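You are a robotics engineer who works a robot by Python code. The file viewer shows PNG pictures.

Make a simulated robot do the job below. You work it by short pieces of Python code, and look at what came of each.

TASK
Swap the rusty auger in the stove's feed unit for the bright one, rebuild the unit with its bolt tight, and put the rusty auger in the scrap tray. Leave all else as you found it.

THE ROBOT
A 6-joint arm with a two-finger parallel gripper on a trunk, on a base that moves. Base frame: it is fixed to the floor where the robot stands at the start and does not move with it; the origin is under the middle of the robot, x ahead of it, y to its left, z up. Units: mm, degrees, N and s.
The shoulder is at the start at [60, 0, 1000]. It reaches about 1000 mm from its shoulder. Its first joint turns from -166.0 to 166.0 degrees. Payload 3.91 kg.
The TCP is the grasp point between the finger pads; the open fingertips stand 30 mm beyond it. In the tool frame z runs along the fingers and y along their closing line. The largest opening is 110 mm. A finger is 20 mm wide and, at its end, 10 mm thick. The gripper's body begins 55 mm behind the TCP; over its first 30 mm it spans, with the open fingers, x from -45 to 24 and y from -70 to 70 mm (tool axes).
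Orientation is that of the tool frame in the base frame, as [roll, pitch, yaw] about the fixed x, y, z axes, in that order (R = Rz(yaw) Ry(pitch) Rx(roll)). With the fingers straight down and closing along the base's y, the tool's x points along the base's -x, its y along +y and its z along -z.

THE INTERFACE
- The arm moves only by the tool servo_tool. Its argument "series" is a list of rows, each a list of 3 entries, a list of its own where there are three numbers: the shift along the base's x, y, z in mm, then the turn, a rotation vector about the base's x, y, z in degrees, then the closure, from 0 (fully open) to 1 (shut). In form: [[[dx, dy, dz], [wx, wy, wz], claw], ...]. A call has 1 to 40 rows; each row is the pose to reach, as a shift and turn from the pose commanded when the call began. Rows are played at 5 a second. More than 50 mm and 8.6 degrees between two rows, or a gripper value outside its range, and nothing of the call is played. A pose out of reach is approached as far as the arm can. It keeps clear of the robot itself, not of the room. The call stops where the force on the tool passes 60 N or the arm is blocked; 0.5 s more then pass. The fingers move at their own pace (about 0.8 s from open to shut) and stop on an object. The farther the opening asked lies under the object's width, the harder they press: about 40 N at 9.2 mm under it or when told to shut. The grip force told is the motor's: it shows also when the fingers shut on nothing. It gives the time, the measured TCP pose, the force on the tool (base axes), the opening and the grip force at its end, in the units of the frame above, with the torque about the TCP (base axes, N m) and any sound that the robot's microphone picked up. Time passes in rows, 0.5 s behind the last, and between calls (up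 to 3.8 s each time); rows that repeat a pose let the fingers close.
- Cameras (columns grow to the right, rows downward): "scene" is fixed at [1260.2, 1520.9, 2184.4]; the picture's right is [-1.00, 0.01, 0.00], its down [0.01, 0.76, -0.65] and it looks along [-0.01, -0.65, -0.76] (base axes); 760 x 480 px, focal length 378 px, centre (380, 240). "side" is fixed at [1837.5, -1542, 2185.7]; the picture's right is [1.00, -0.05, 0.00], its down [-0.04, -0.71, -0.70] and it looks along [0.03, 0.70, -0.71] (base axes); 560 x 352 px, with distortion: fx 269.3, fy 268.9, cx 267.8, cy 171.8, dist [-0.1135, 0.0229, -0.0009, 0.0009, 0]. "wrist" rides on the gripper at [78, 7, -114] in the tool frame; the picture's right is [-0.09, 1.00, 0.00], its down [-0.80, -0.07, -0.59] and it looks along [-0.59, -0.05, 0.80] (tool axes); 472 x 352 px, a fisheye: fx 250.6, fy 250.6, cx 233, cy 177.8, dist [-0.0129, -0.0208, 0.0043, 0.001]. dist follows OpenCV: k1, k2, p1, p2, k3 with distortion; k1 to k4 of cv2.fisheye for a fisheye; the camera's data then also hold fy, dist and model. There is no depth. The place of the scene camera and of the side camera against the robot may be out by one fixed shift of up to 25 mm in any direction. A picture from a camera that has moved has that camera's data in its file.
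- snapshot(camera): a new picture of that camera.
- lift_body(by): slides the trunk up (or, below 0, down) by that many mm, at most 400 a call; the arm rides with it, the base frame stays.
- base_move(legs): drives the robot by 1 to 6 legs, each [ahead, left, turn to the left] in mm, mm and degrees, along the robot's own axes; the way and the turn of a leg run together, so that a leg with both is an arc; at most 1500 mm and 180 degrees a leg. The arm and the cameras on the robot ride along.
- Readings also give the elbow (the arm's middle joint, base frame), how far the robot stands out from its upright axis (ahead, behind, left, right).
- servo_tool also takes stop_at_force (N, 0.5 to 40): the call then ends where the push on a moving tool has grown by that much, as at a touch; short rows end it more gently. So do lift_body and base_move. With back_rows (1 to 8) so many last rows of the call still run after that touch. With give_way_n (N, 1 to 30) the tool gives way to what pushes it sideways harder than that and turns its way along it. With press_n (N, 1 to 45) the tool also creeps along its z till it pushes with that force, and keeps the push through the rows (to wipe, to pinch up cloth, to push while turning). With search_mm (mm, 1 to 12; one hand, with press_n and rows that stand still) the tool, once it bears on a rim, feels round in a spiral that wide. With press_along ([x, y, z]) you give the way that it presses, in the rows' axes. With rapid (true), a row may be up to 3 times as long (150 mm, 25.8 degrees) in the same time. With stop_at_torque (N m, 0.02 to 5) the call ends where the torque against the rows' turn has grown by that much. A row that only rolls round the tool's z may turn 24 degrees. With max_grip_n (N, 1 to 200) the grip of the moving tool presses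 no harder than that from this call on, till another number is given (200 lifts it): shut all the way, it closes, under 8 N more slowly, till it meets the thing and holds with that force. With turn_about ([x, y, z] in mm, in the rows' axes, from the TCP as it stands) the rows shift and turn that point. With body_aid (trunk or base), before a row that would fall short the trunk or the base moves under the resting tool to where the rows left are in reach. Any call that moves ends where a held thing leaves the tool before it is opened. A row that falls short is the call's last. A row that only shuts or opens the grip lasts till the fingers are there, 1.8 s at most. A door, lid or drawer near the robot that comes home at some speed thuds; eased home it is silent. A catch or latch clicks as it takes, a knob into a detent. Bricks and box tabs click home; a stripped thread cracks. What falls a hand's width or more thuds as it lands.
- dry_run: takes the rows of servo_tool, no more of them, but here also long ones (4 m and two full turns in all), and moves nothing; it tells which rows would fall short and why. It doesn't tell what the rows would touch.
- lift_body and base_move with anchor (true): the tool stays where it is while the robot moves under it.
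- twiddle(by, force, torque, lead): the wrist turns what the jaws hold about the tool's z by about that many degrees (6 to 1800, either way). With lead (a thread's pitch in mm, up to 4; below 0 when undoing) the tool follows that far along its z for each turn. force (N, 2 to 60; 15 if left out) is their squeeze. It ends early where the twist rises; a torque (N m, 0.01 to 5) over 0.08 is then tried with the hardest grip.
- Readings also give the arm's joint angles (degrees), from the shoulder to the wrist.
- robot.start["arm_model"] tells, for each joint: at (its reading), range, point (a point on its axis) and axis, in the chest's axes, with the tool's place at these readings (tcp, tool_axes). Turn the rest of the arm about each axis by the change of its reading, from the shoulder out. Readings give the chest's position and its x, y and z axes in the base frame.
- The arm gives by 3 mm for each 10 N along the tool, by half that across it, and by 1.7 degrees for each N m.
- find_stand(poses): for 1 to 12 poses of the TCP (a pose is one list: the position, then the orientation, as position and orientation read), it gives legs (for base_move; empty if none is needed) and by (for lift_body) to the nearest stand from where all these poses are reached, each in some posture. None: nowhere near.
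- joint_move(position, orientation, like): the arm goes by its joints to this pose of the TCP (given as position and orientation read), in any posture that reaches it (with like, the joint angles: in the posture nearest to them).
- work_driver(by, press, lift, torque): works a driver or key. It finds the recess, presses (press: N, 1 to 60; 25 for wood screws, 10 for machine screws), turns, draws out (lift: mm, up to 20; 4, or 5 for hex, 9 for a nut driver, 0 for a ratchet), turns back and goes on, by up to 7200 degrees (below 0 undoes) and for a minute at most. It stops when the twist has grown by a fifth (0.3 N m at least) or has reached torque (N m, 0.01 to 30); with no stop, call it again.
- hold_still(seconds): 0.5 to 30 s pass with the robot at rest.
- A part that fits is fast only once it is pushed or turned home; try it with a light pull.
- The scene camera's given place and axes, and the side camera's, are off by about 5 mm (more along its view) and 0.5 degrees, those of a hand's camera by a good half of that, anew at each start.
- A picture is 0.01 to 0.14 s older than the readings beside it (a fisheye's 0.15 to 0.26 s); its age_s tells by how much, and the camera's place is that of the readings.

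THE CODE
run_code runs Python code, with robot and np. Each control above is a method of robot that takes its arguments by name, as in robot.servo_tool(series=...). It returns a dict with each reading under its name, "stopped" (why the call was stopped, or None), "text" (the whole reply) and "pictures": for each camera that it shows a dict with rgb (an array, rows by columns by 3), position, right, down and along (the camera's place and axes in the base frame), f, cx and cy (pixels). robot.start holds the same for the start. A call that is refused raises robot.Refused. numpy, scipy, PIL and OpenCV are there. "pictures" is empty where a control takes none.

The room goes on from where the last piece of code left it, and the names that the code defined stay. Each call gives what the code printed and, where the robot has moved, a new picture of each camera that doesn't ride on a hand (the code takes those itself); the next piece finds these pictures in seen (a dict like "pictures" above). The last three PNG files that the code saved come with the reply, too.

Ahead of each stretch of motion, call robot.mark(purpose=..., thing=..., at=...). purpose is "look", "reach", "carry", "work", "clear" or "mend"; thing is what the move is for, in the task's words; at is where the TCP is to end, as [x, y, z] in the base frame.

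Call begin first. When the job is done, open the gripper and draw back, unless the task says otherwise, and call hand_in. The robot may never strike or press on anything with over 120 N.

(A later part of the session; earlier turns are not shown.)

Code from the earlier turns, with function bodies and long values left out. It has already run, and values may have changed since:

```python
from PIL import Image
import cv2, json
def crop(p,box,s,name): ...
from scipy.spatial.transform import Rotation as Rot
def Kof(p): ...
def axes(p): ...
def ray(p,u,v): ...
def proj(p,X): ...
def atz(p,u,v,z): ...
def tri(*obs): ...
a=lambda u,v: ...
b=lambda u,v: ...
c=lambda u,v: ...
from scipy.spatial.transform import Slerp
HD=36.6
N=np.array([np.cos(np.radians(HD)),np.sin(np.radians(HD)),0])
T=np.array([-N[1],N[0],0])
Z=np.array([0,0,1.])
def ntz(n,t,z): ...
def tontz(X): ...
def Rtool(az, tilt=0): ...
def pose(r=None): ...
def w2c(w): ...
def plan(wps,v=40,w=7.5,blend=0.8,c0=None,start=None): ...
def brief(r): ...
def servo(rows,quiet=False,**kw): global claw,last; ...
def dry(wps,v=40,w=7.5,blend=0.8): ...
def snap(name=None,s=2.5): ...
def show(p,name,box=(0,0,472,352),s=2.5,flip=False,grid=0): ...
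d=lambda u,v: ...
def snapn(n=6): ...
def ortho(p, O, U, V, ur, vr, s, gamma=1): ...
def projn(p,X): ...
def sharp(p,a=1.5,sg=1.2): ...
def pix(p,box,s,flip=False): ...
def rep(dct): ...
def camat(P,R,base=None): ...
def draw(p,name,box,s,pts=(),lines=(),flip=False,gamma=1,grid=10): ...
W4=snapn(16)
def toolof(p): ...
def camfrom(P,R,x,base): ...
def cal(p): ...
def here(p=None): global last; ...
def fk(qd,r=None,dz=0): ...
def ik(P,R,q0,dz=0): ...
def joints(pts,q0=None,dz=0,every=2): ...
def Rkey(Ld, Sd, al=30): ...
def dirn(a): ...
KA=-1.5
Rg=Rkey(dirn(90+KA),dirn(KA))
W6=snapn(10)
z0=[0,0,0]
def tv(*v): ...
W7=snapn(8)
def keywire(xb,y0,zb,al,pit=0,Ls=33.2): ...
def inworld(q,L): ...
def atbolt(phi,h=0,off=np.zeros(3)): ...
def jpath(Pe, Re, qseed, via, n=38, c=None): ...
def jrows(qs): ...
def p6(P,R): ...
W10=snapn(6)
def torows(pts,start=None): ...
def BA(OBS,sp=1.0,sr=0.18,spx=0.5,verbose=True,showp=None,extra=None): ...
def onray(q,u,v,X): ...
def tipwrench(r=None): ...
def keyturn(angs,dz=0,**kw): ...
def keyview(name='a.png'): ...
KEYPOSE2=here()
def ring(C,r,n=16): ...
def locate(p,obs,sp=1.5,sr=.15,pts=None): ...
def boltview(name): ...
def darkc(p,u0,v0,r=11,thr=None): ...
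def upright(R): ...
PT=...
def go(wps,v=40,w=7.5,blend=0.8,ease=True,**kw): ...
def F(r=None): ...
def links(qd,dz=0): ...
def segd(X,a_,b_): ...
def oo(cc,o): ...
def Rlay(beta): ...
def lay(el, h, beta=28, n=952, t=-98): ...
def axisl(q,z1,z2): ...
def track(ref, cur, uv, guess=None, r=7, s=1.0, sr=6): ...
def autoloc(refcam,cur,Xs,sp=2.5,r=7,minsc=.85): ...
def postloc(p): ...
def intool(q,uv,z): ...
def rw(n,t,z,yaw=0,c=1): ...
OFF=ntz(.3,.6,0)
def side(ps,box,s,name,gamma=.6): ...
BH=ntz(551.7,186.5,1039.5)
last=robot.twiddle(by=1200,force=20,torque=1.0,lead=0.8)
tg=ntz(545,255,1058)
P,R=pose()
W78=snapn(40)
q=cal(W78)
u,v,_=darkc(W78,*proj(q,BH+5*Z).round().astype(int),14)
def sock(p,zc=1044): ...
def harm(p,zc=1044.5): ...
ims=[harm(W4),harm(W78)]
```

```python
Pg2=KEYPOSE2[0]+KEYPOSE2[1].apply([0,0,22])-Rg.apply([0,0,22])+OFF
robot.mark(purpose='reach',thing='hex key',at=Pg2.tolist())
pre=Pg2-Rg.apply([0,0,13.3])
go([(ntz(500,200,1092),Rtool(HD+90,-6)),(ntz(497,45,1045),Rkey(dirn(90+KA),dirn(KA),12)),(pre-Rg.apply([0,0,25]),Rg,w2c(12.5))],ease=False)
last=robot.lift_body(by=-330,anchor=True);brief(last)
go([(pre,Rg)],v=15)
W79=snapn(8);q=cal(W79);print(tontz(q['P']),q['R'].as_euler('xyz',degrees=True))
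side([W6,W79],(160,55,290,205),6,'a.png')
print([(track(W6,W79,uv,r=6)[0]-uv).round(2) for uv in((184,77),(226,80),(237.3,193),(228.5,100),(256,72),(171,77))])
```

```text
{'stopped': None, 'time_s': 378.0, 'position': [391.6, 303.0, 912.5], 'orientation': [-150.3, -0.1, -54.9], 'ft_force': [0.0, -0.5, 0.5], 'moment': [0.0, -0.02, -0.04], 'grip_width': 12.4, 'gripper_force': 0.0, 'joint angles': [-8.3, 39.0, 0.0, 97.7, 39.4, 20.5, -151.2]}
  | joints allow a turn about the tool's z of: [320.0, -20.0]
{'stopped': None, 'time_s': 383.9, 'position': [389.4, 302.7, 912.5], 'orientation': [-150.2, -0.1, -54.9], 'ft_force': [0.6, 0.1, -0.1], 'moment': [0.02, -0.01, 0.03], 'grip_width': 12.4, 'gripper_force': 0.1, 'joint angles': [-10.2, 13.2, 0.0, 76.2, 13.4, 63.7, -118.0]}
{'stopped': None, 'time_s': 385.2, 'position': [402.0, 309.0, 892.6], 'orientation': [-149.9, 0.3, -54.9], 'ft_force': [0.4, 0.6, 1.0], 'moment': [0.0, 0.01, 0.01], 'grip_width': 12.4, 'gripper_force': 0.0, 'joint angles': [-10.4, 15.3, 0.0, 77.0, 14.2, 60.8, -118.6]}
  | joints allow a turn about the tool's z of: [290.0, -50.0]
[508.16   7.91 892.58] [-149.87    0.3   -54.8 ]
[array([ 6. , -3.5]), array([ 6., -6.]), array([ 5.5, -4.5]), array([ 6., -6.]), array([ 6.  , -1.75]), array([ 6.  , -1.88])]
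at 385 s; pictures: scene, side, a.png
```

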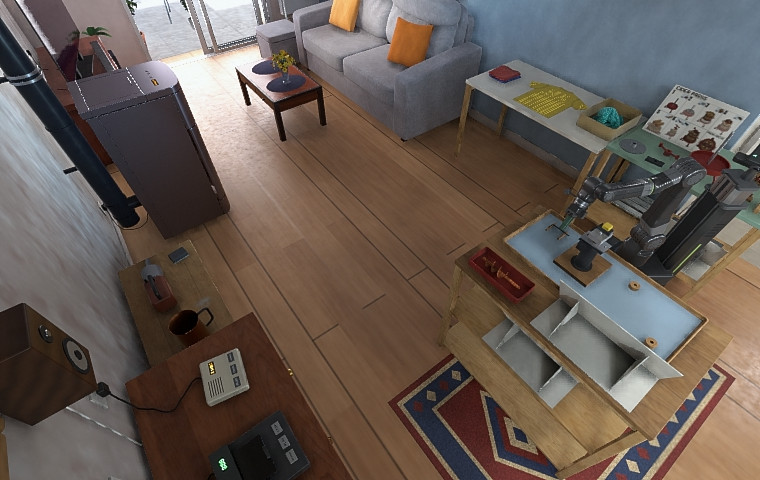

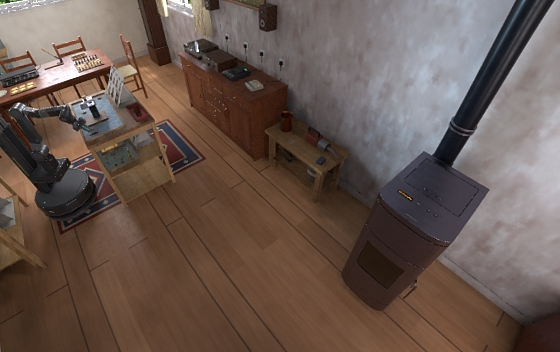

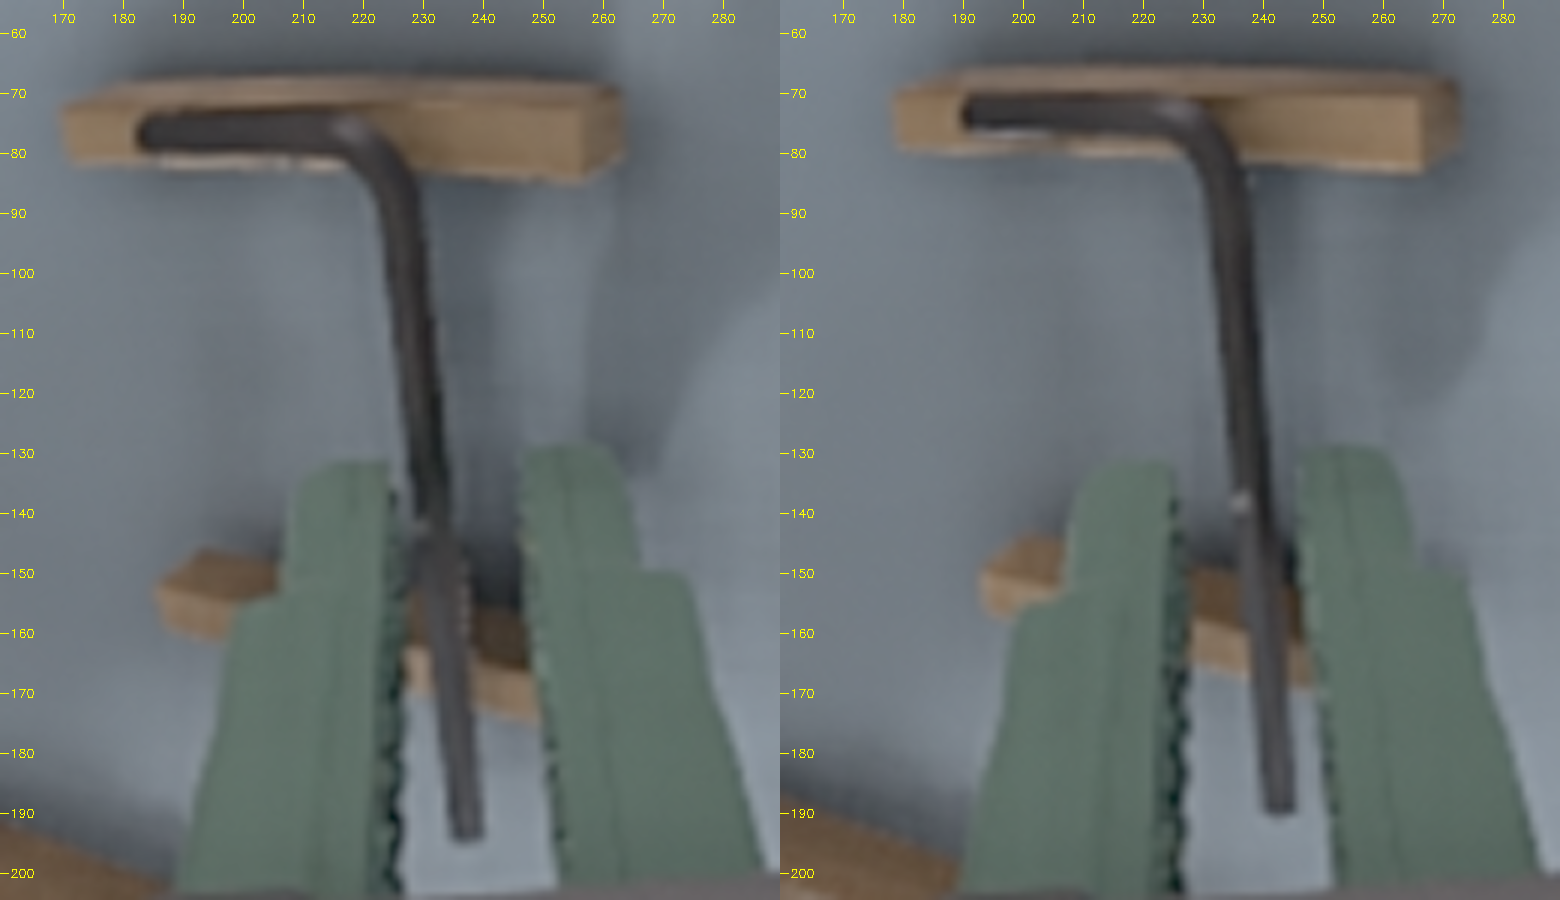

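```python
P,R=pose()
servo([[tv(0,1.3,3),z0,w2c(12.5)],[tv(0,1.3,7.5),z0,w2c(12.5)]]+[[tv(0,1.3,z),z0,w2c(8.5)] for z in(10.5,12,13,14,15,16,17)],stop_at_force=2.5)
W80=snapn(6)
servo([[z0,z0,1],[tv(0,0,.4),z0,1],[tv(0,0,.8),z0,1],[tv(0,0,.8),z0,1]]);F()
KEYPOSE3=here();print(tontz(KEYPOSE3[0]))
robot.mark(purpose='carry',thing='hex key',at=atbolt(-19,0)[0].tolist())
P,R=pose();go([(P+40*Z,)],v=25)
W81=snapn(8);q=cal(W81)
side([W7,W80,W10,W81],(175,62,250,150),5,'b.png')
draw(q,'a.png',(175,58,250,105),16,lines=inworld(q,keywire(48.5,.6,22,36)[0]),gamma=.6)
q=cal(W10);draw(q,'c.png',(175,58,250,105),16,lines=inworld(q,keywire(46.2,.6,22,36)[0]),gamma=.6)
```

```text
{'stopped': "stopped in row 8: the force on the tool changed by as much as was asked; the commanded pose now lies on the row's line, as far along as the tool got", 'time_s': 387.4, 'position': [406.5, 313.8, 879.0], 'orientation': [-150.0, 0.4, -54.9], 'ft_force': [-0.2, 0.4, 0.7], 'moment': [-0.03, 0.04, -0.04], 'grip_width': 9.2, 'gripper_force': 0.3, 'joint angles': [-10.9, 16.4, 0.0, 77.7, 14.2, 59.0, -118.5]}
  | joints allow a turn about the tool's z of: [290.0, -50.0] | stopped in row 8: the force on the tool changed by as much as was asked; the commanded pose now lies on the row's line, as far along as the tool got
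{'stopped': None, 'time_s': 388.7, 'position': [407.3, 312.0, 880.3], 'orientation': [-150.0, 0.4, -54.9], 'ft_force': [-0.9, -0.3, 3.3], 'moment': [-0.02, 0.01, 0.03], 'grip_width': 4.2, 'gripper_force': 39.7, 'joint angles': [-10.8, 16.4, 0.0, 77.7, 14.2, 59.0, -118.7]}
  | joints allow a turn about the tool's z of: [290.0, -50.0]
  F ntz [-0.9  0.3  3.3] M ntz [-0.01  0.02  0.03] P ntz [513.01   7.64 880.3 ]
[513.16   7.45 880.02]
{'stopped': None, 'time_s': 389.9, 'position': [406.8, 313.3, 918.1], 'orientation': [-149.6, 0.1, -54.9], 'ft_force': [0.4, 0.7, -1.0], 'moment': [0.0, 0.01, -0.01], 'grip_width': 4.2, 'gripper_force': 40.2, 'joint angles': [-11.0, 15.2, 0.0, 73.0, 13.3, 64.4, -116.9]}
  | joints allow a turn about the tool's z of: [290.0, -50.0]
at 390 s; pictures: scene, side, b.png, a.png, c.png
```

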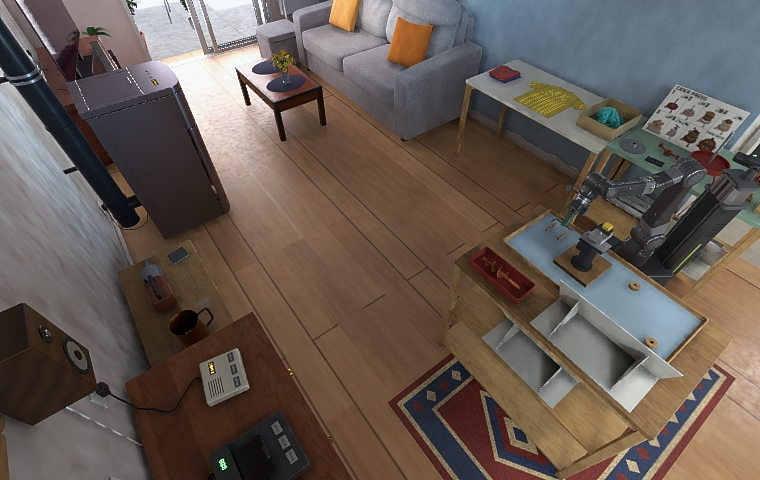

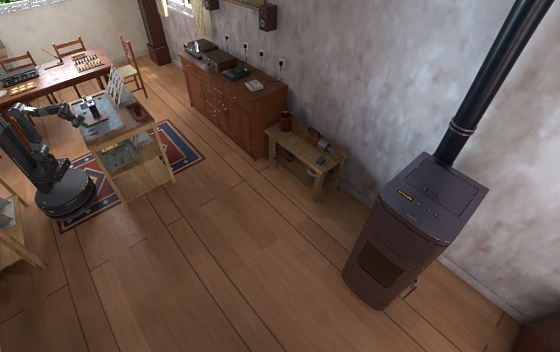

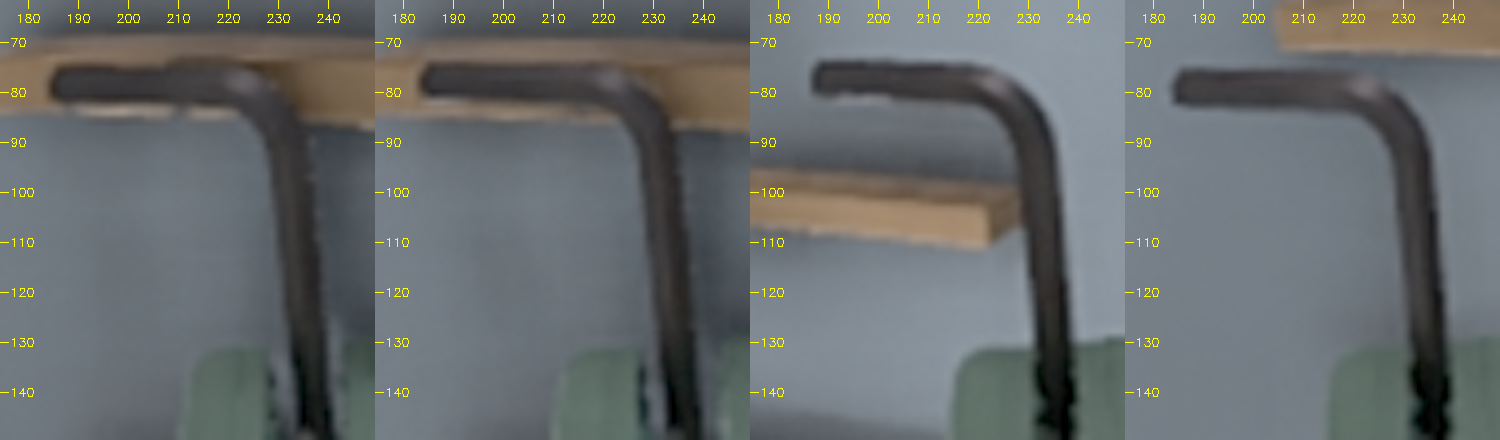

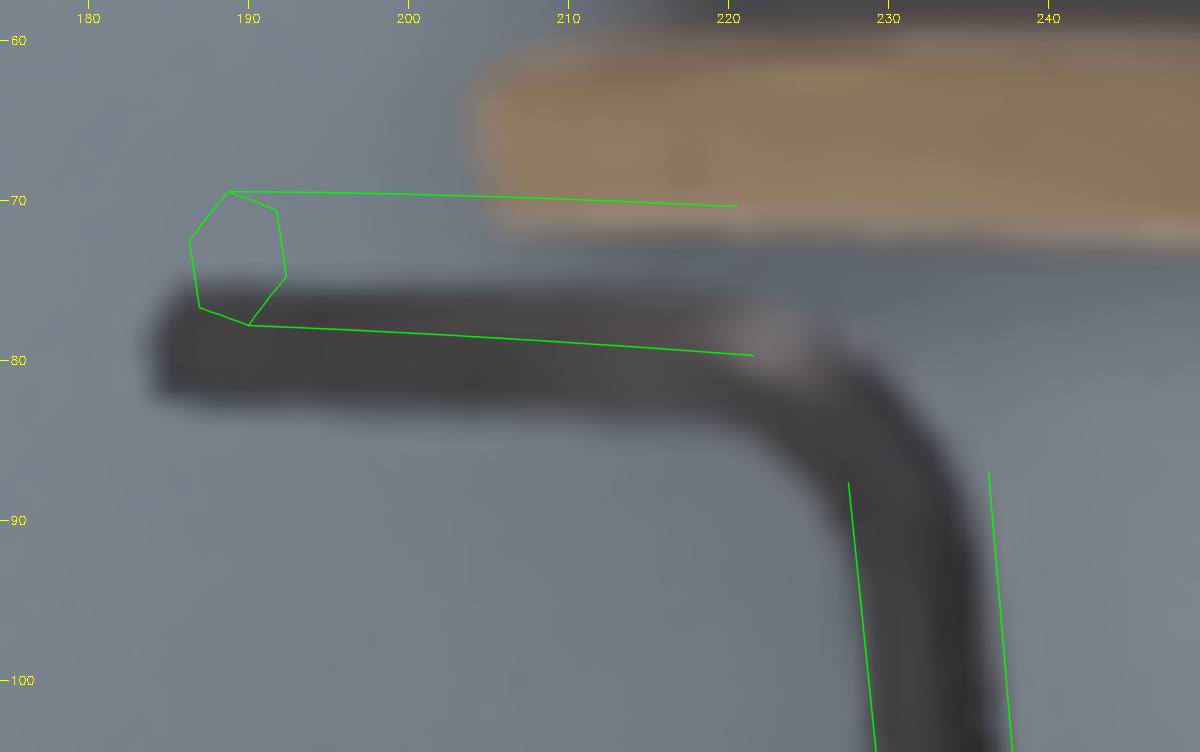

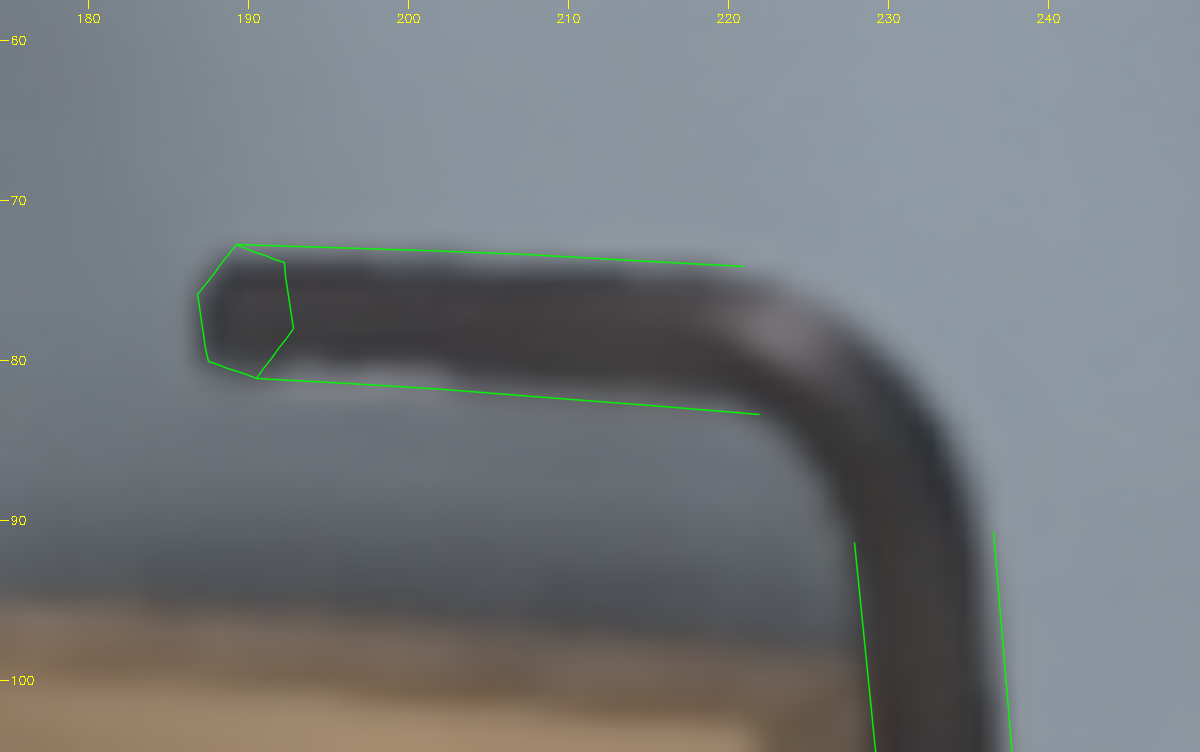

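```python
AL=30.;KW=(45.5,.3,21.6,AL);TIP=keywire(*KW)[1];q=cal(W81);print(proj(q,q['P']+q['R'].apply(TIP)))
TIP=q['R'].inv().apply(onray(q,186.3,79.1,q['P']+q['R'].apply(TIP))-q['P']);print(TIP)
Pe,Re=atbolt(-19,12)
pts=jpath(Pe,Re,[-38,0,0,80,-20,55,112],[(.3,ntz(497,10,1025)),(.62,ntz(500,60,1120)),(.85,ntz(513,130,1120))],n=28)
(p0,r0,c0),(p1,r1,c1)=pts[-2:];pts=pts[:-1]+[(p0+.85*(p1-p0),Slerp([0,1],Rot.concatenate([r0,r1]))(.85),c1),pts[-1]]
t_=robot.dry_run(series=torows(pts+[(*atbolt(ph,-3),1) for ph in(-19,-30,-40,-50,-55,-60,-65)]))['text'];print(t_)
print([tontz(p_+r_.apply(TIP)).round() for p_,r_,_ in pts[14::2]])
t2=robot.dry_run(series=torows(pts+[(*atbolt(ph,-3),1) for ph in(-19,-30,-40,-50)]))['text']
if 'every row' in t2:
    servo(torows(pts))
    W82=snapn(10);q=cal(W82);print(tontz(q['P']+q['R'].apply(TIP)))
    draw(sharp(q,.6),'a.png',(120,30,260,140),10,lines=inworld(q,keywire(*KW)[0]),pts=[PT[n] for n in('btop','tabL','tabR','flFR')],gamma=.6)
```

```text
[185.87  79.61]
[ 45.77 -28.15  38.32]
[  -9.18   16.7     0.     71.16   14.68   65.38 -118.62] [-36.09  -0.6    0.    77.94 -21.86  46.37 115.57] 5.63307338497733e-13
turn 197.6651533771027
every row is in reach
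[array([ 482.,   18., 1050.]), array([ 486.,   46., 1056.]), array([ 495.,   78., 1054.]), array([ 508.,  115., 1055.]), array([ 522.,  147., 1058.]), array([ 536.,  169., 1061.]), array([ 549.,  184., 1057.]), array([ 552.,  186., 1056.])]
{'stopped': None, 'time_s': 396.5, 'position': [327.3, 428.9, 1101.1], 'orientation': [119.8, 0.4, 107.5], 'ft_force': [0.0, 0.9, -0.7], 'moment': [0.03, 0.02, 0.01], 'grip_width': 4.2, 'gripper_force': 39.7, 'joint angles': [-39.1, -1.4, 0.0, 79.7, -26.3, 46.4, 119.8]}
  | joints allow a turn about the tool's z of: [50.0, -290.0]
[ 552.26  185.3  1057.29]
at 397 s; pictures: scene, side, a.png
```

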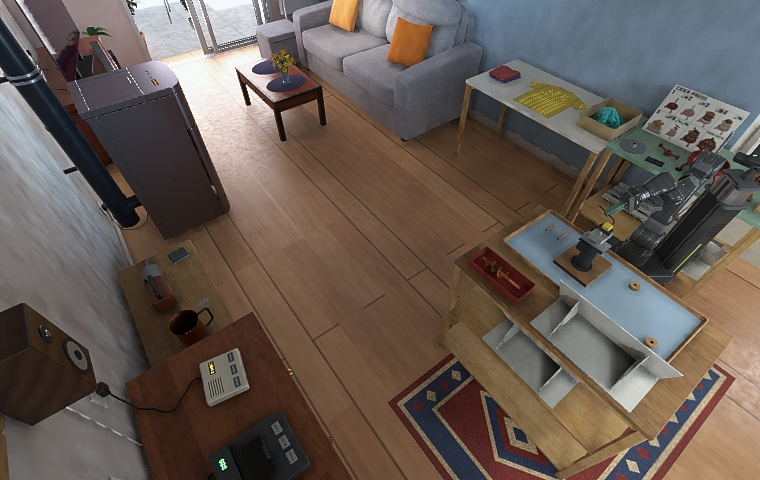

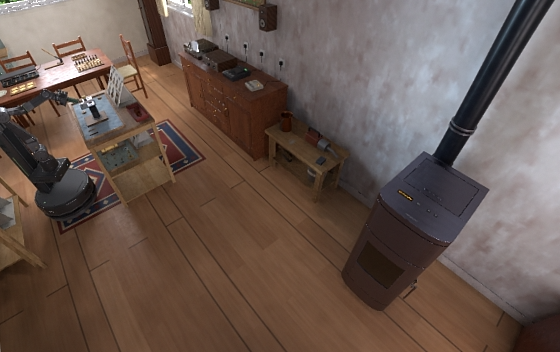

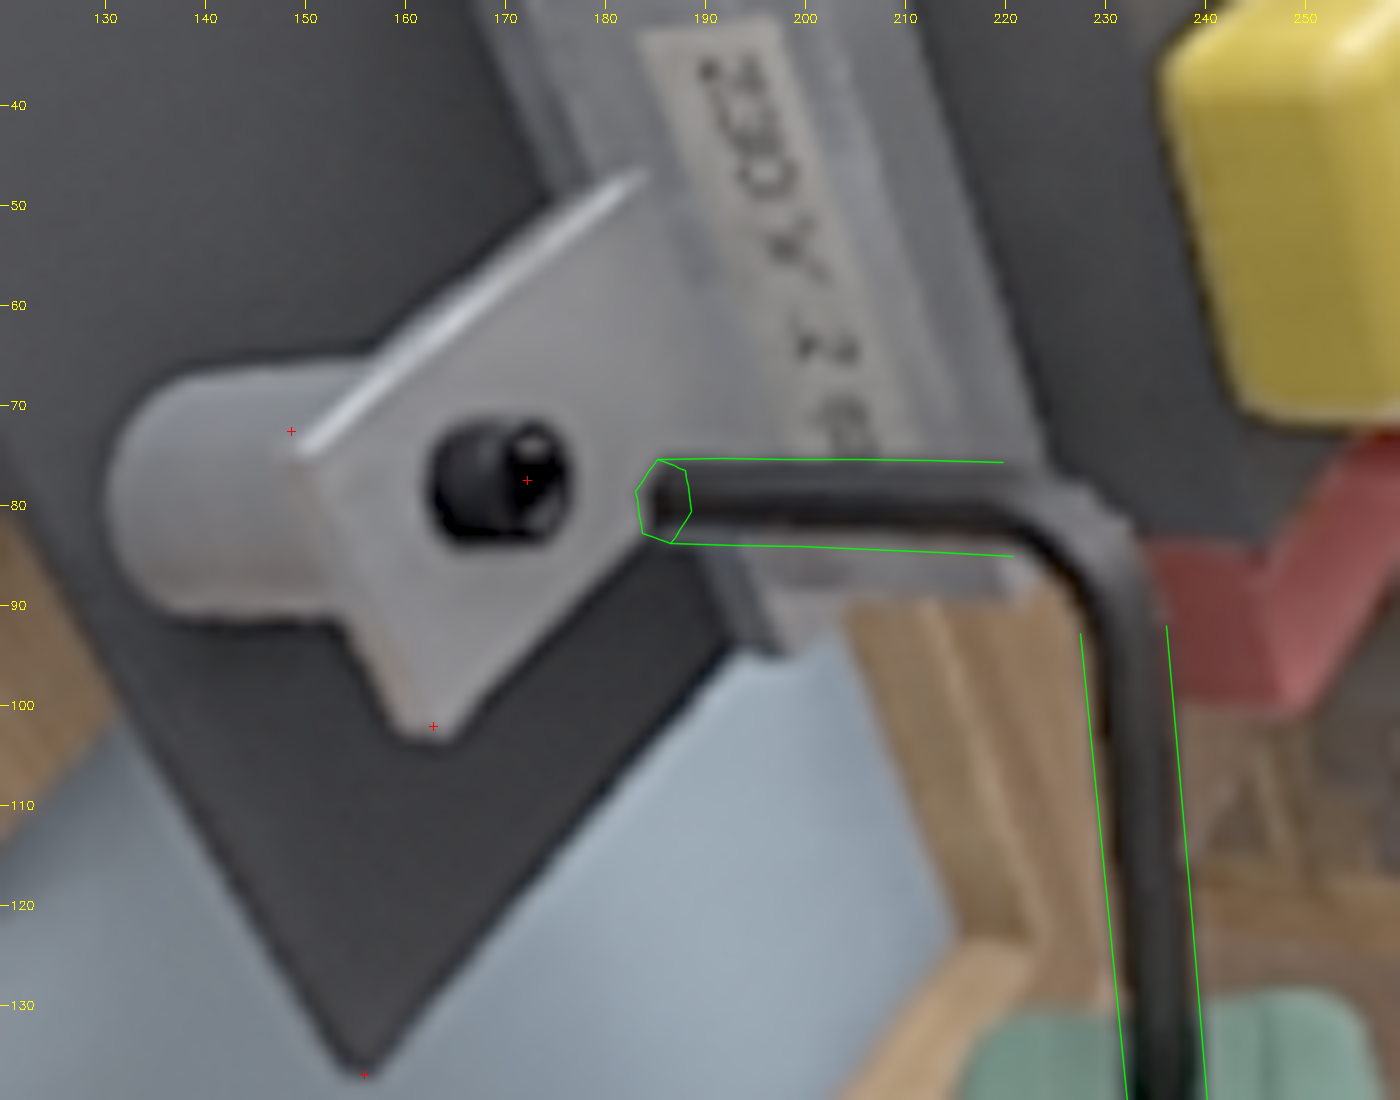

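```python
import inspect
q=cal(W82)
d=onray(q,172.6,77.8,PT['btop']) - (q['P']+q['R'].apply(TIP))
print(d, d@N, d@T)
print(last['text'])
```

```text
[  0.1    0.9  -12.22] 0.6120849547630592 0.6606159054025036
time_s: 396.5
position: [327.3, 428.9, 1101.1]
orientation: [119.8, 0.4, 107.5]
ft_force: [0.0, 0.9, -0.7]
moment: [0.03, 0.02, 0.01]
grip_width: 4.2
gripper_force: 39.7
joint angles: [-39.1, -1.4, 0.0, 79.7, -26.3, 46.4, 119.8]
elbow: [-156.4, 197.6, 1147.7]
joints allow a turn about the tool's z of: [50.0, -290.0]
trunk travel left (down, up): [-132.0, 408.0]
robot x, y, heading: [-166.4, 234.7, -0.1]
stands out: [530.0, 280.0, 280.0, 280.0]
chest position: [-169.1, 233.9, 721.5]
chest axes: [[1.0, 0.0008, 0.0], [-0.0008, 1.0, -0.0003], [0.0, 0.0003, 1.0]]
at 397 s; pictures: none, as the robot has not moved
```

```python
P,R=pose()
robot.mark(purpose='work',thing='bolt',at=(P+np.array([.1,.9,-15])).round(1).tolist())
servo([[[.05,.5,-3],[0,0,0],1],[[.1,.9,-6.5],[0,0,0],1],[[.1,.9,-8.7],[0,0,0],1],[[.1,.9,-9],[0,0,0],1]])
W83=snapn(8);q=cal(W83)
tip=q['P']+q['R'].apply(TIP);print(tontz(tip),proj(q,tip),proj(q,PT['btop']))
draw(q,'a.png',(140,45,220,115),12,pts=[],gamma=.8)
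draw(q,'b.png',(140,45,220,115),12,pts=[tip,PT['btop']],gamma=.8)
```

```text
{'stopped': None, 'time_s': 397.4, 'position': [328.2, 430.4, 1092.7], 'orientation': [119.8, 0.4, 107.5], 'ft_force': [0.1, -0.1, -0.8], 'moment': [0.01, 0.02, 0.02], 'grip_width': 4.2, 'gripper_force': 39.5, 'joint angles': [-39.0, -1.3, 0.0, 81.2, -27.0, 45.0, 120.6]}
  | joints allow a turn about the tool's z of: [50.0, -290.0]
[ 554.24  184.92 1048.92] [186.3  79.1] [179.64  78.73]
at 397 s; pictures: scene, side, a.png, b.png
```

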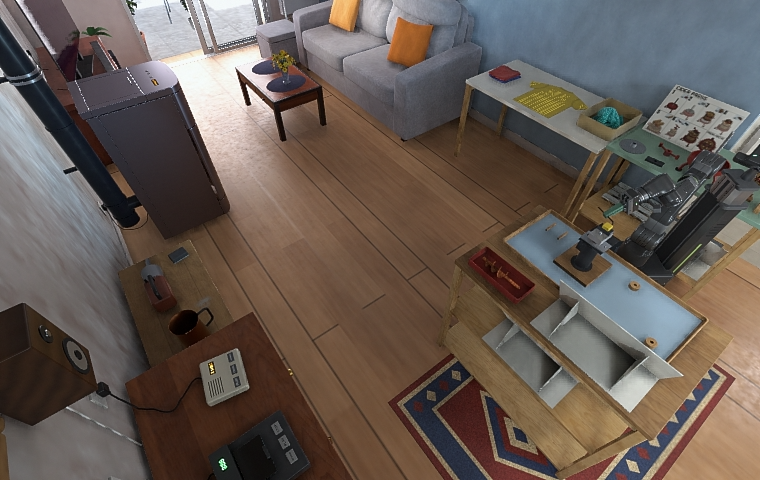

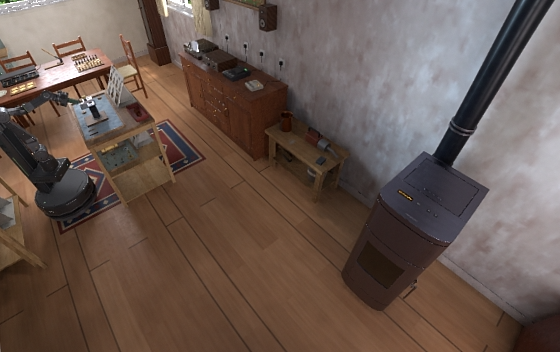

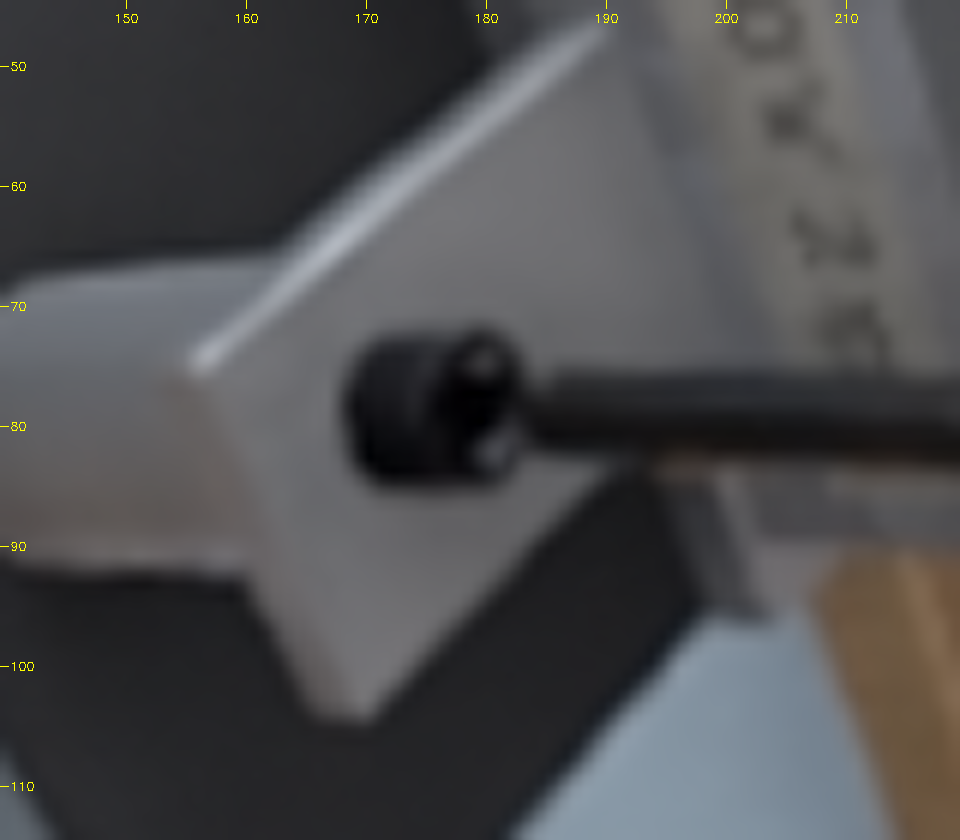

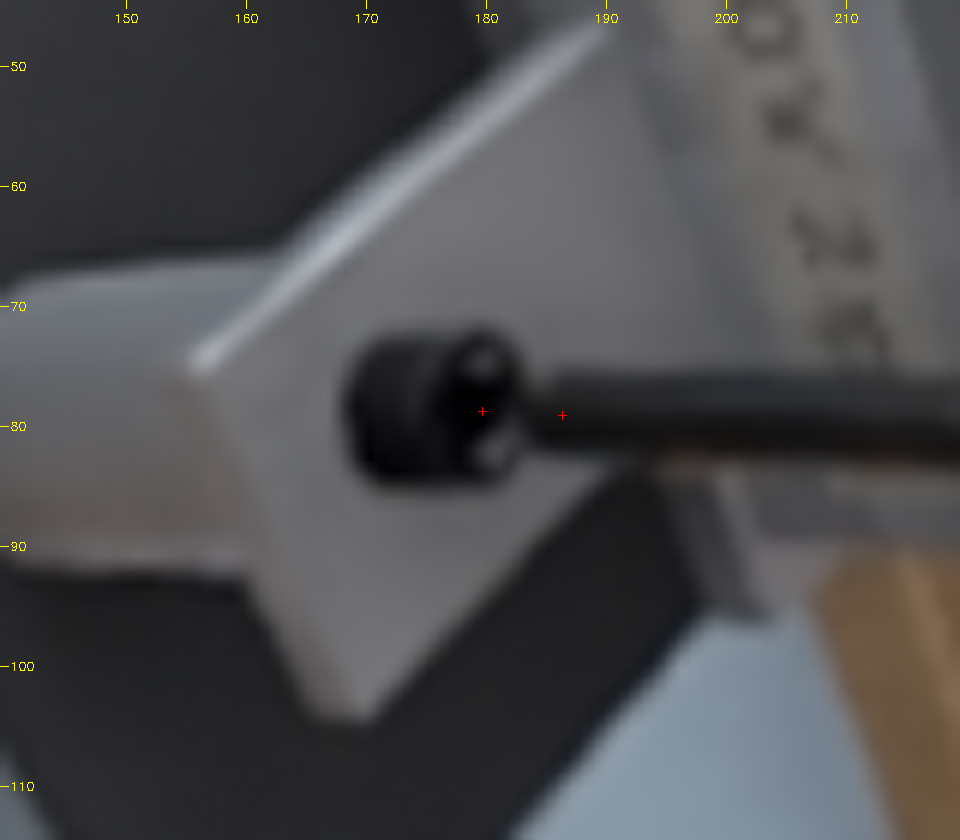

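```python
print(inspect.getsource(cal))
for W in (W82,W83):
    q=cal(W);P,R=W['tcp']
    print(q['P'],P,q['R'].as_euler('xyz',degrees=True),tontz(q['P']+q['R'].apply(TIP)),tontz(P+R.apply(TIP)))
q=cal(W83)
ray=onray(q,179.7,78.4,PT['btop']);print(tontz(ray))
for z in (1044.4,1044.9,1045.4): print(tontz(atz(q,179.7,78.4,z)))
print(tontz(np.array(q['position'])))
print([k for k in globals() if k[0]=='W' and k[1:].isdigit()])
```

```text
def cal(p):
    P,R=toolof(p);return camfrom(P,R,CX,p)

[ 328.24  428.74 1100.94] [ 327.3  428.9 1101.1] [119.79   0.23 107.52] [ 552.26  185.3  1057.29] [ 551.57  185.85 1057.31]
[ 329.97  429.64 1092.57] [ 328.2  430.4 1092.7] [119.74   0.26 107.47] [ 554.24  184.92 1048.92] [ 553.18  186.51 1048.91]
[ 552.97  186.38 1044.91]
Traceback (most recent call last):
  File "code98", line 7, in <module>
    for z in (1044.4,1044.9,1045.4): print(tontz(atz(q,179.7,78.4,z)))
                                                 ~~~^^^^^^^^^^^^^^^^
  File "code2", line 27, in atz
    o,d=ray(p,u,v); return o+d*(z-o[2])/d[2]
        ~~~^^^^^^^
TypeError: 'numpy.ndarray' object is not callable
at 397 s; pictures: none, as the robot has not moved
```

```python
import linecache,re
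found=[]
for i in range(1,100):
    L=linecache.getlines(f'code{i}')
    for j,l in enumerate(L):
        if l.startswith('def ray('):
            k=j+1
            while k<len(L) and L[k].startswith(' '):k+=1
            found.append((i,''.join(L[j:k])))
for f in found: print(f[0]);print(f[1])
exec(found[-1][1],globals())
for z in (1044.4,1044.9,1045.4): print(tontz(atz(q,179.7,78.4,z)))
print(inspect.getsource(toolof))
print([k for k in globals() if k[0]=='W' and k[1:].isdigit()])
```

```text
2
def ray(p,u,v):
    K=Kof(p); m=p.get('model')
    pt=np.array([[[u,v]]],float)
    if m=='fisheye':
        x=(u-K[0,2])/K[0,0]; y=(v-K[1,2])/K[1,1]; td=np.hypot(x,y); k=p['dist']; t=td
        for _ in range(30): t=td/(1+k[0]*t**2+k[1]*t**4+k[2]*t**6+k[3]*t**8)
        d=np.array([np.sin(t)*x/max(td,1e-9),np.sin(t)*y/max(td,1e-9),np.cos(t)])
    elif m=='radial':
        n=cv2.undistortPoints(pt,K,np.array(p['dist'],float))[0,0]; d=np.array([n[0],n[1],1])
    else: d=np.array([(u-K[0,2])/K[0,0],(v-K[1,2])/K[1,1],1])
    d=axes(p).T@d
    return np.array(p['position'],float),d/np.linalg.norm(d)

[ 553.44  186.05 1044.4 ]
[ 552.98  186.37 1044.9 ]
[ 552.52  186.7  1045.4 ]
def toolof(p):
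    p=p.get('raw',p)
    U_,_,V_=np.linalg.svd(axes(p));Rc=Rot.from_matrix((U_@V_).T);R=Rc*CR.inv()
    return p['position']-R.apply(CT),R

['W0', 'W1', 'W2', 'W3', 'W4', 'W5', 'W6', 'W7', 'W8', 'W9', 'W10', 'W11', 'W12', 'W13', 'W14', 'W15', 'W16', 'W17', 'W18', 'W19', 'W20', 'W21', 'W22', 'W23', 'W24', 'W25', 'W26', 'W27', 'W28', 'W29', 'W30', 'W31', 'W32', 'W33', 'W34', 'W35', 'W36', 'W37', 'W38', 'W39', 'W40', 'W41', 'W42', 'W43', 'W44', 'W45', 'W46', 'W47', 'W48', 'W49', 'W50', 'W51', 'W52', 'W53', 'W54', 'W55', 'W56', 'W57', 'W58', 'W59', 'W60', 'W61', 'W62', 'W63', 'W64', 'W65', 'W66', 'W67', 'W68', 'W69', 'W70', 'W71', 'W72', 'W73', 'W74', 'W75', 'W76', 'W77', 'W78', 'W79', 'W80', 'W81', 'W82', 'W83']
at 397 s; pictures: none, as the robot has not moved
```

```python
d=-1.0*N+1.2*T
rows=[[(d*.6-.8*Z).round(2).tolist(),[0,0,0],1],[(d-1.6*Z).round(2).tolist(),[0,0,0],1]]+[[(d-z*Z).round(2).tolist(),[0,0,0],1] for z in np.arange(2.3,9.5,.7)]
servo(rows,stop_at_force=3);tipwrench()
W84=snapn(8);q=cal(W84)
tip=q['P']+q['R'].apply(TIP);P,R=pose();print(tontz(tip),tontz(P+R.apply(TIP)),proj(q,tip),proj(q,PT['btop']))
draw(q,'a.png',(150,45,230,115),12,pts=[],gamma=.7)
```

```text
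{'stopped': "stopped in row 8: the force on the tool changed by as much as was asked; the commanded pose now lies on the row's line, as far along as the tool got", 'time_s': 399.5, 'position': [327.1, 430.6, 1088.9], 'orientation': [119.8, 0.4, 107.5], 'ft_force': [0.3, -0.6, 0.0], 'moment': [0.06, 0.0, -0.04], 'grip_width': 4.2, 'gripper_force': 40.2, 'joint angles': [-39.2, -1.6, 0.0, 82.1, -27.5, 44.6, 121.3]}
  | joints allow a turn about the tool's z of: [50.0, -290.0] | stopped in row 8: the force on the tool changed by as much as was asked; the commanded pose now lies on the row's line, as far along as the tool got
  F ntz [-0.12 -0.66  0.  ] M about tip [ 0.08 -0.04 -0.02] phi -19.1
[ 551.86  187.1  1045.12] [ 552.42  187.33 1045.11] [186.3  79.1] [187.31  79.36]
at 400 s; pictures: scene, side, a.png
```

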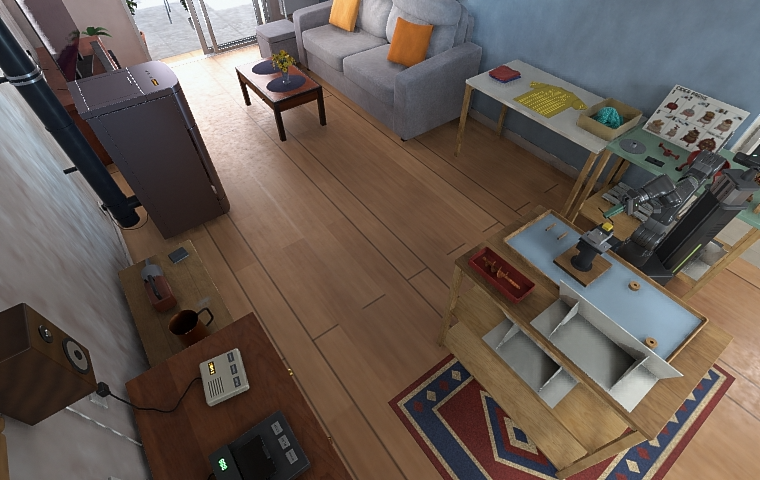

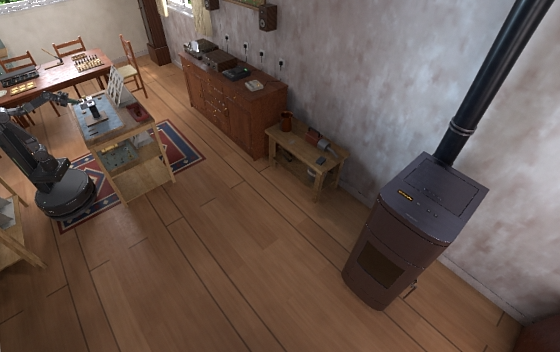

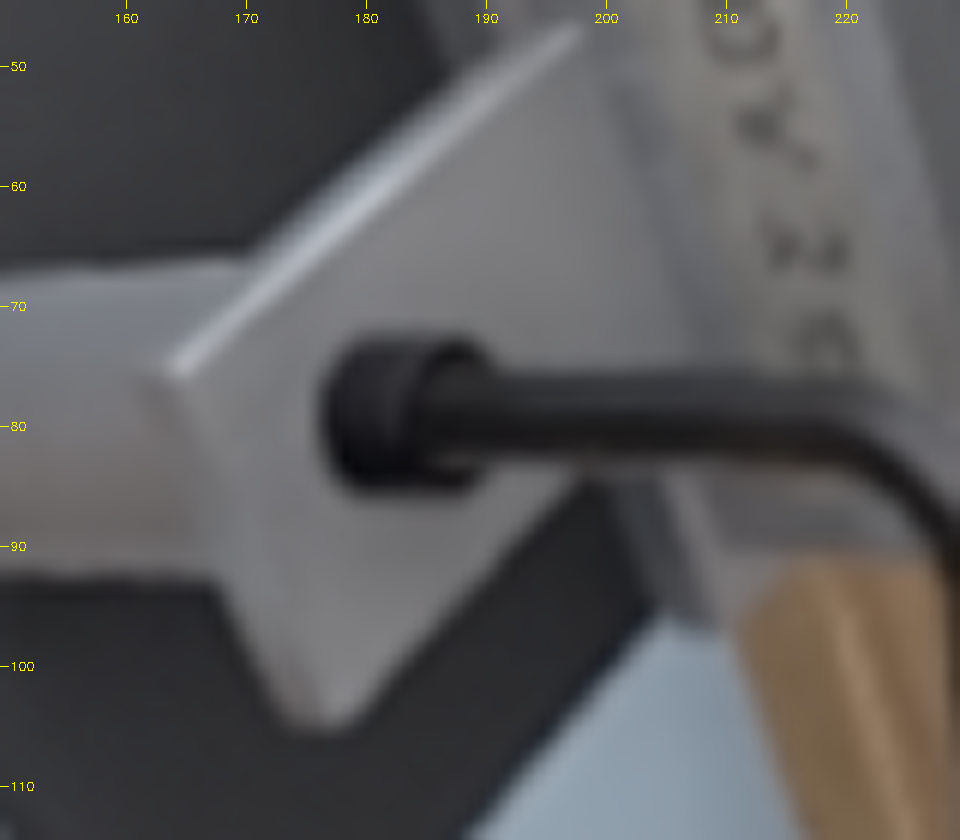

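```python
d=1.0*N-.85*T
rows=[[(d*.6+.2*Z).round(2).tolist(),[0,0,0],1],[(d).round(2).tolist(),[0,0,0],1]]+[[(d-z*Z).round(2).tolist(),[0,0,0],1] for z in np.arange(.4,5.5,.6)]
servo(rows,stop_at_force=3);tipwrench()
W85=snapn(8);q=cal(W85)
tip=q['P']+q['R'].apply(TIP);P,R=pose();print(tontz(tip),tontz(P+R.apply(TIP)),proj(q,tip),proj(q,PT['btop']))
draw(q,'a.png',(150,45,230,115),12,pts=[],gamma=.7)
```

```text
{'stopped': "stopped in row 6: the force on the tool changed by as much as was asked; the commanded pose now lies on the row's line, as far along as the tool got", 'time_s': 401.3, 'position': [327.1, 429.7, 1088.5], 'orientation': [119.8, 0.4, 107.5], 'ft_force': [0.6, -1.3, 0.4], 'moment': [0.02, 0.03, -0.01], 'grip_width': 4.2, 'gripper_force': 39.7, 'joint angles': [-39.2, -1.5, 0.0, 82.0, -27.4, 44.6, 121.2]}
  | joints allow a turn about the tool's z of: [50.0, -290.0] | stopped in row 6: the force on the tool changed by as much as was asked; the commanded pose now lies on the row's line, as far along as the tool got
  F ntz [-0.29 -1.4   0.4 ] M about tip [0.08 0.01 0.03] phi -19.1
[ 553.85  186.6  1044.99] [ 551.88  186.61 1044.71] [186.3  79.1] [185.51  80.48]
at 401 s; pictures: scene, side, a.png
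```

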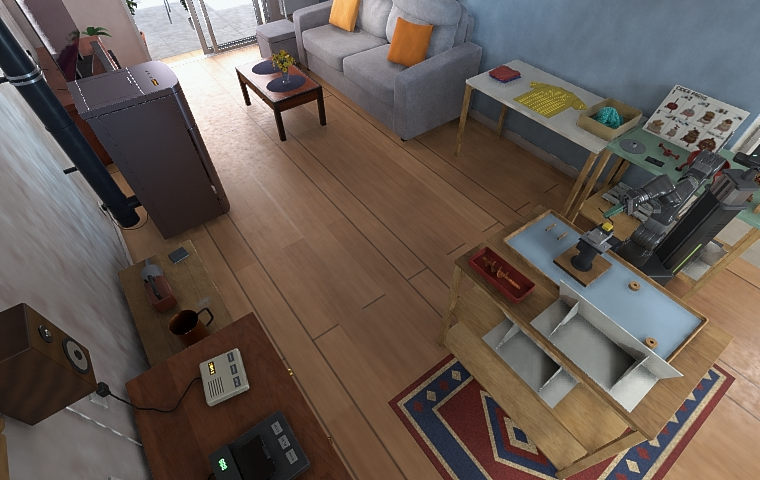

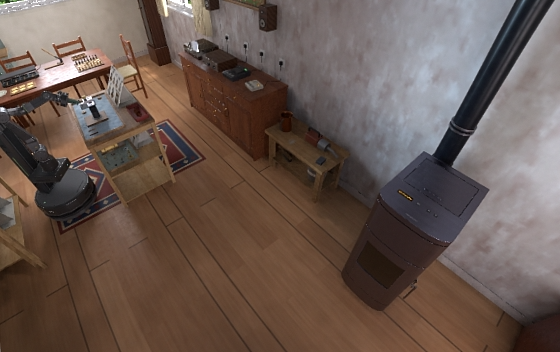

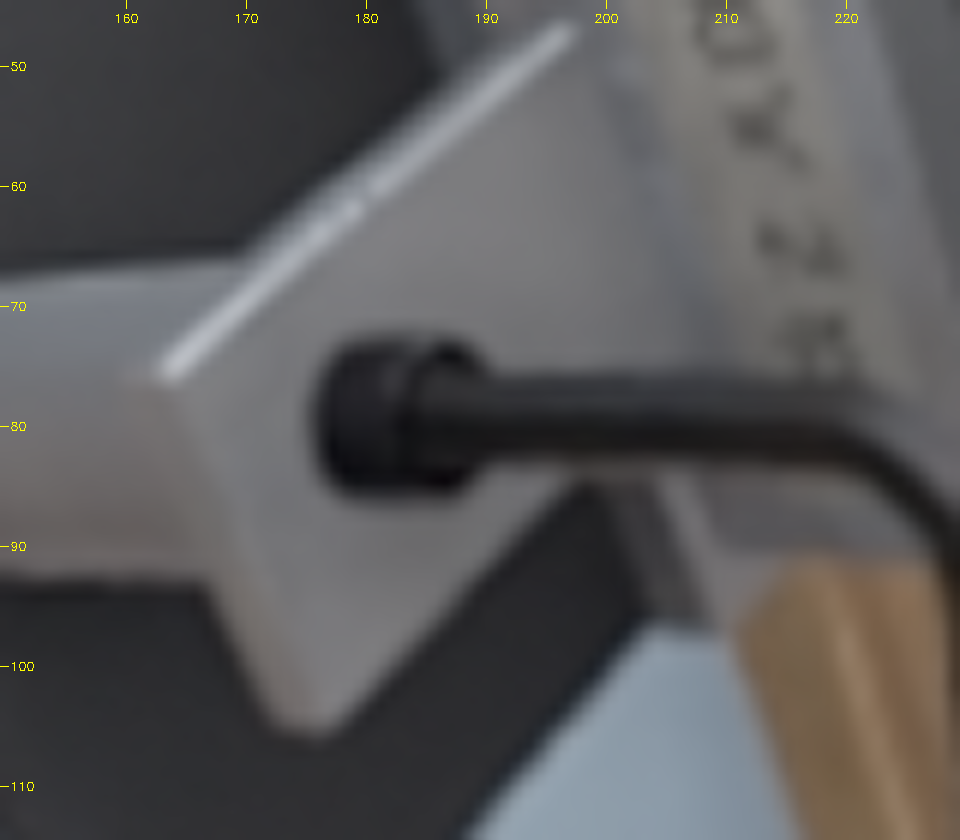

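```python
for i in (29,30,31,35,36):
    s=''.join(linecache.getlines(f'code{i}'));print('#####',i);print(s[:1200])
ims=[]
for n in ('W11','W12','W13','W14','W15','W16','W83','W84','W85'):
    q=cal(globals()[n]);uv=np.ravel(proj(q,PT['btop']));u,v=int(round(uv[0])),int(round(uv[1]))
    print(n,uv,tontz(q['P']),round(q['R'].as_euler('xyz',degrees=True)[2]-90-HD,1))
    draw(sharp(q,.8),'t.png',(u-16,v-12,u+16,v+12),14,gamma=.5);ims.append(np.array(Image.open('t.png')))
Image.fromarray(np.vstack([np.hstack(ims[i:i+3]) for i in (0,3,6)])).save('a.png')
```

```text
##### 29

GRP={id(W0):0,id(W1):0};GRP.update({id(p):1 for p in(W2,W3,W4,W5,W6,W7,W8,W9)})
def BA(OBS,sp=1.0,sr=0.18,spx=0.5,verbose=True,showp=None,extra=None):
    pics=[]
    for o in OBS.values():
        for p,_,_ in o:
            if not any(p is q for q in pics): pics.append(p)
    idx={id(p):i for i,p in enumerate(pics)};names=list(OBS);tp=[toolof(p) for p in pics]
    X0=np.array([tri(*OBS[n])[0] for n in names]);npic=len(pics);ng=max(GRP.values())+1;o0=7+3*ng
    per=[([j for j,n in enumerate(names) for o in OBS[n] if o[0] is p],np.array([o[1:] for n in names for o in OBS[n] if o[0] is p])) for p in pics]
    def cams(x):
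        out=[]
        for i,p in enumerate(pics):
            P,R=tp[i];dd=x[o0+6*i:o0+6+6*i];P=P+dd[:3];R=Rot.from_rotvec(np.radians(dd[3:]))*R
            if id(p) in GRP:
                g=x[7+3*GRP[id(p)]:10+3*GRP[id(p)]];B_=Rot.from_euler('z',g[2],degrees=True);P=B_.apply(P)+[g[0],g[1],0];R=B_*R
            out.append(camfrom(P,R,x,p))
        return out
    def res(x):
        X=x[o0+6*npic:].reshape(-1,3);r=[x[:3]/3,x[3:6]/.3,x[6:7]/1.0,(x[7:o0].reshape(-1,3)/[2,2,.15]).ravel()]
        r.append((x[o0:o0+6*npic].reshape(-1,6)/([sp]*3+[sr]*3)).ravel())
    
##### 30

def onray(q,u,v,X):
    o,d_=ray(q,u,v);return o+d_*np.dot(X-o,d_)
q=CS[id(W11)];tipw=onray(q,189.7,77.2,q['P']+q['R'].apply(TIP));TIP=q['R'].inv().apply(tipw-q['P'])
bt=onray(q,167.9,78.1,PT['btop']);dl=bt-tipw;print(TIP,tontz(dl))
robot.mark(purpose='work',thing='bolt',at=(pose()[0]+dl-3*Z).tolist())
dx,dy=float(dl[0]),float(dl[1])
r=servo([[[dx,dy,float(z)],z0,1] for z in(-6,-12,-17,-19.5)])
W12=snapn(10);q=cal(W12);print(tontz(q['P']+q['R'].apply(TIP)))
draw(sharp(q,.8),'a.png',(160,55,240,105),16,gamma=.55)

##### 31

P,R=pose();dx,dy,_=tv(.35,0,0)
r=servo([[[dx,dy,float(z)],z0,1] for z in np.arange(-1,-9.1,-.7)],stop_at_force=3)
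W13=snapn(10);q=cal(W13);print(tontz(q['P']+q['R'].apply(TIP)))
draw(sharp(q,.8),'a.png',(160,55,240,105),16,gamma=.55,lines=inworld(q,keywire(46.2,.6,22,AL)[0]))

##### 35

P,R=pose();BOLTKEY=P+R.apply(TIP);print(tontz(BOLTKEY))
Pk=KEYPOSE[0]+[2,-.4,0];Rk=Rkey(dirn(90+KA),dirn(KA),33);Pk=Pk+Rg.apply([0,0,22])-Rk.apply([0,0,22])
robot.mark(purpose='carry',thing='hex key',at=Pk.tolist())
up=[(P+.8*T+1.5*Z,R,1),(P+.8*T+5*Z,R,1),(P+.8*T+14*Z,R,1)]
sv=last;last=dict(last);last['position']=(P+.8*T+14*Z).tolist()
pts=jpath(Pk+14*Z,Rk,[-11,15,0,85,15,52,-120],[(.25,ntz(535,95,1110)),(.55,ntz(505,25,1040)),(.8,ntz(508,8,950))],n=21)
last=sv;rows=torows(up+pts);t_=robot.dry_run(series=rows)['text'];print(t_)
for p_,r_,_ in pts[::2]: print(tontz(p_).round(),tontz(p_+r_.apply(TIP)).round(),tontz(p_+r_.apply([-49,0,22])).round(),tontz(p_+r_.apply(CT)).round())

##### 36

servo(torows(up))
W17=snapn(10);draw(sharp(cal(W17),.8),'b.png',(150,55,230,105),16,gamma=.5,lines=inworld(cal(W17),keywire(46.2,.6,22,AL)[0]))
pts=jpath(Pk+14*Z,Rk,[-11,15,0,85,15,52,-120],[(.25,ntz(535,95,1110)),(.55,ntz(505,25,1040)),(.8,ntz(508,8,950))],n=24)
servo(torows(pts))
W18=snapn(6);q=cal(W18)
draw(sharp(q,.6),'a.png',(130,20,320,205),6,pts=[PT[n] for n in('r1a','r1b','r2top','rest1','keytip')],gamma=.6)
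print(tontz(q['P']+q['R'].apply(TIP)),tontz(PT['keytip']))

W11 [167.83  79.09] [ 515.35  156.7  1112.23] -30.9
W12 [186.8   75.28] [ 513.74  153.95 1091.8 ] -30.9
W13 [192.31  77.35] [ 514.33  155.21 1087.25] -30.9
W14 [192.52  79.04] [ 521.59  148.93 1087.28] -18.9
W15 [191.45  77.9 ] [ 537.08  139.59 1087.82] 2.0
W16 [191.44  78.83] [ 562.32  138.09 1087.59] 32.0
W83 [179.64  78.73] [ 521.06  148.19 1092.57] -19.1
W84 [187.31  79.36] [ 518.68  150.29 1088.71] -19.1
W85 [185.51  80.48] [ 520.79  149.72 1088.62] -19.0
at 401 s; pictures: t.png, a.png
```

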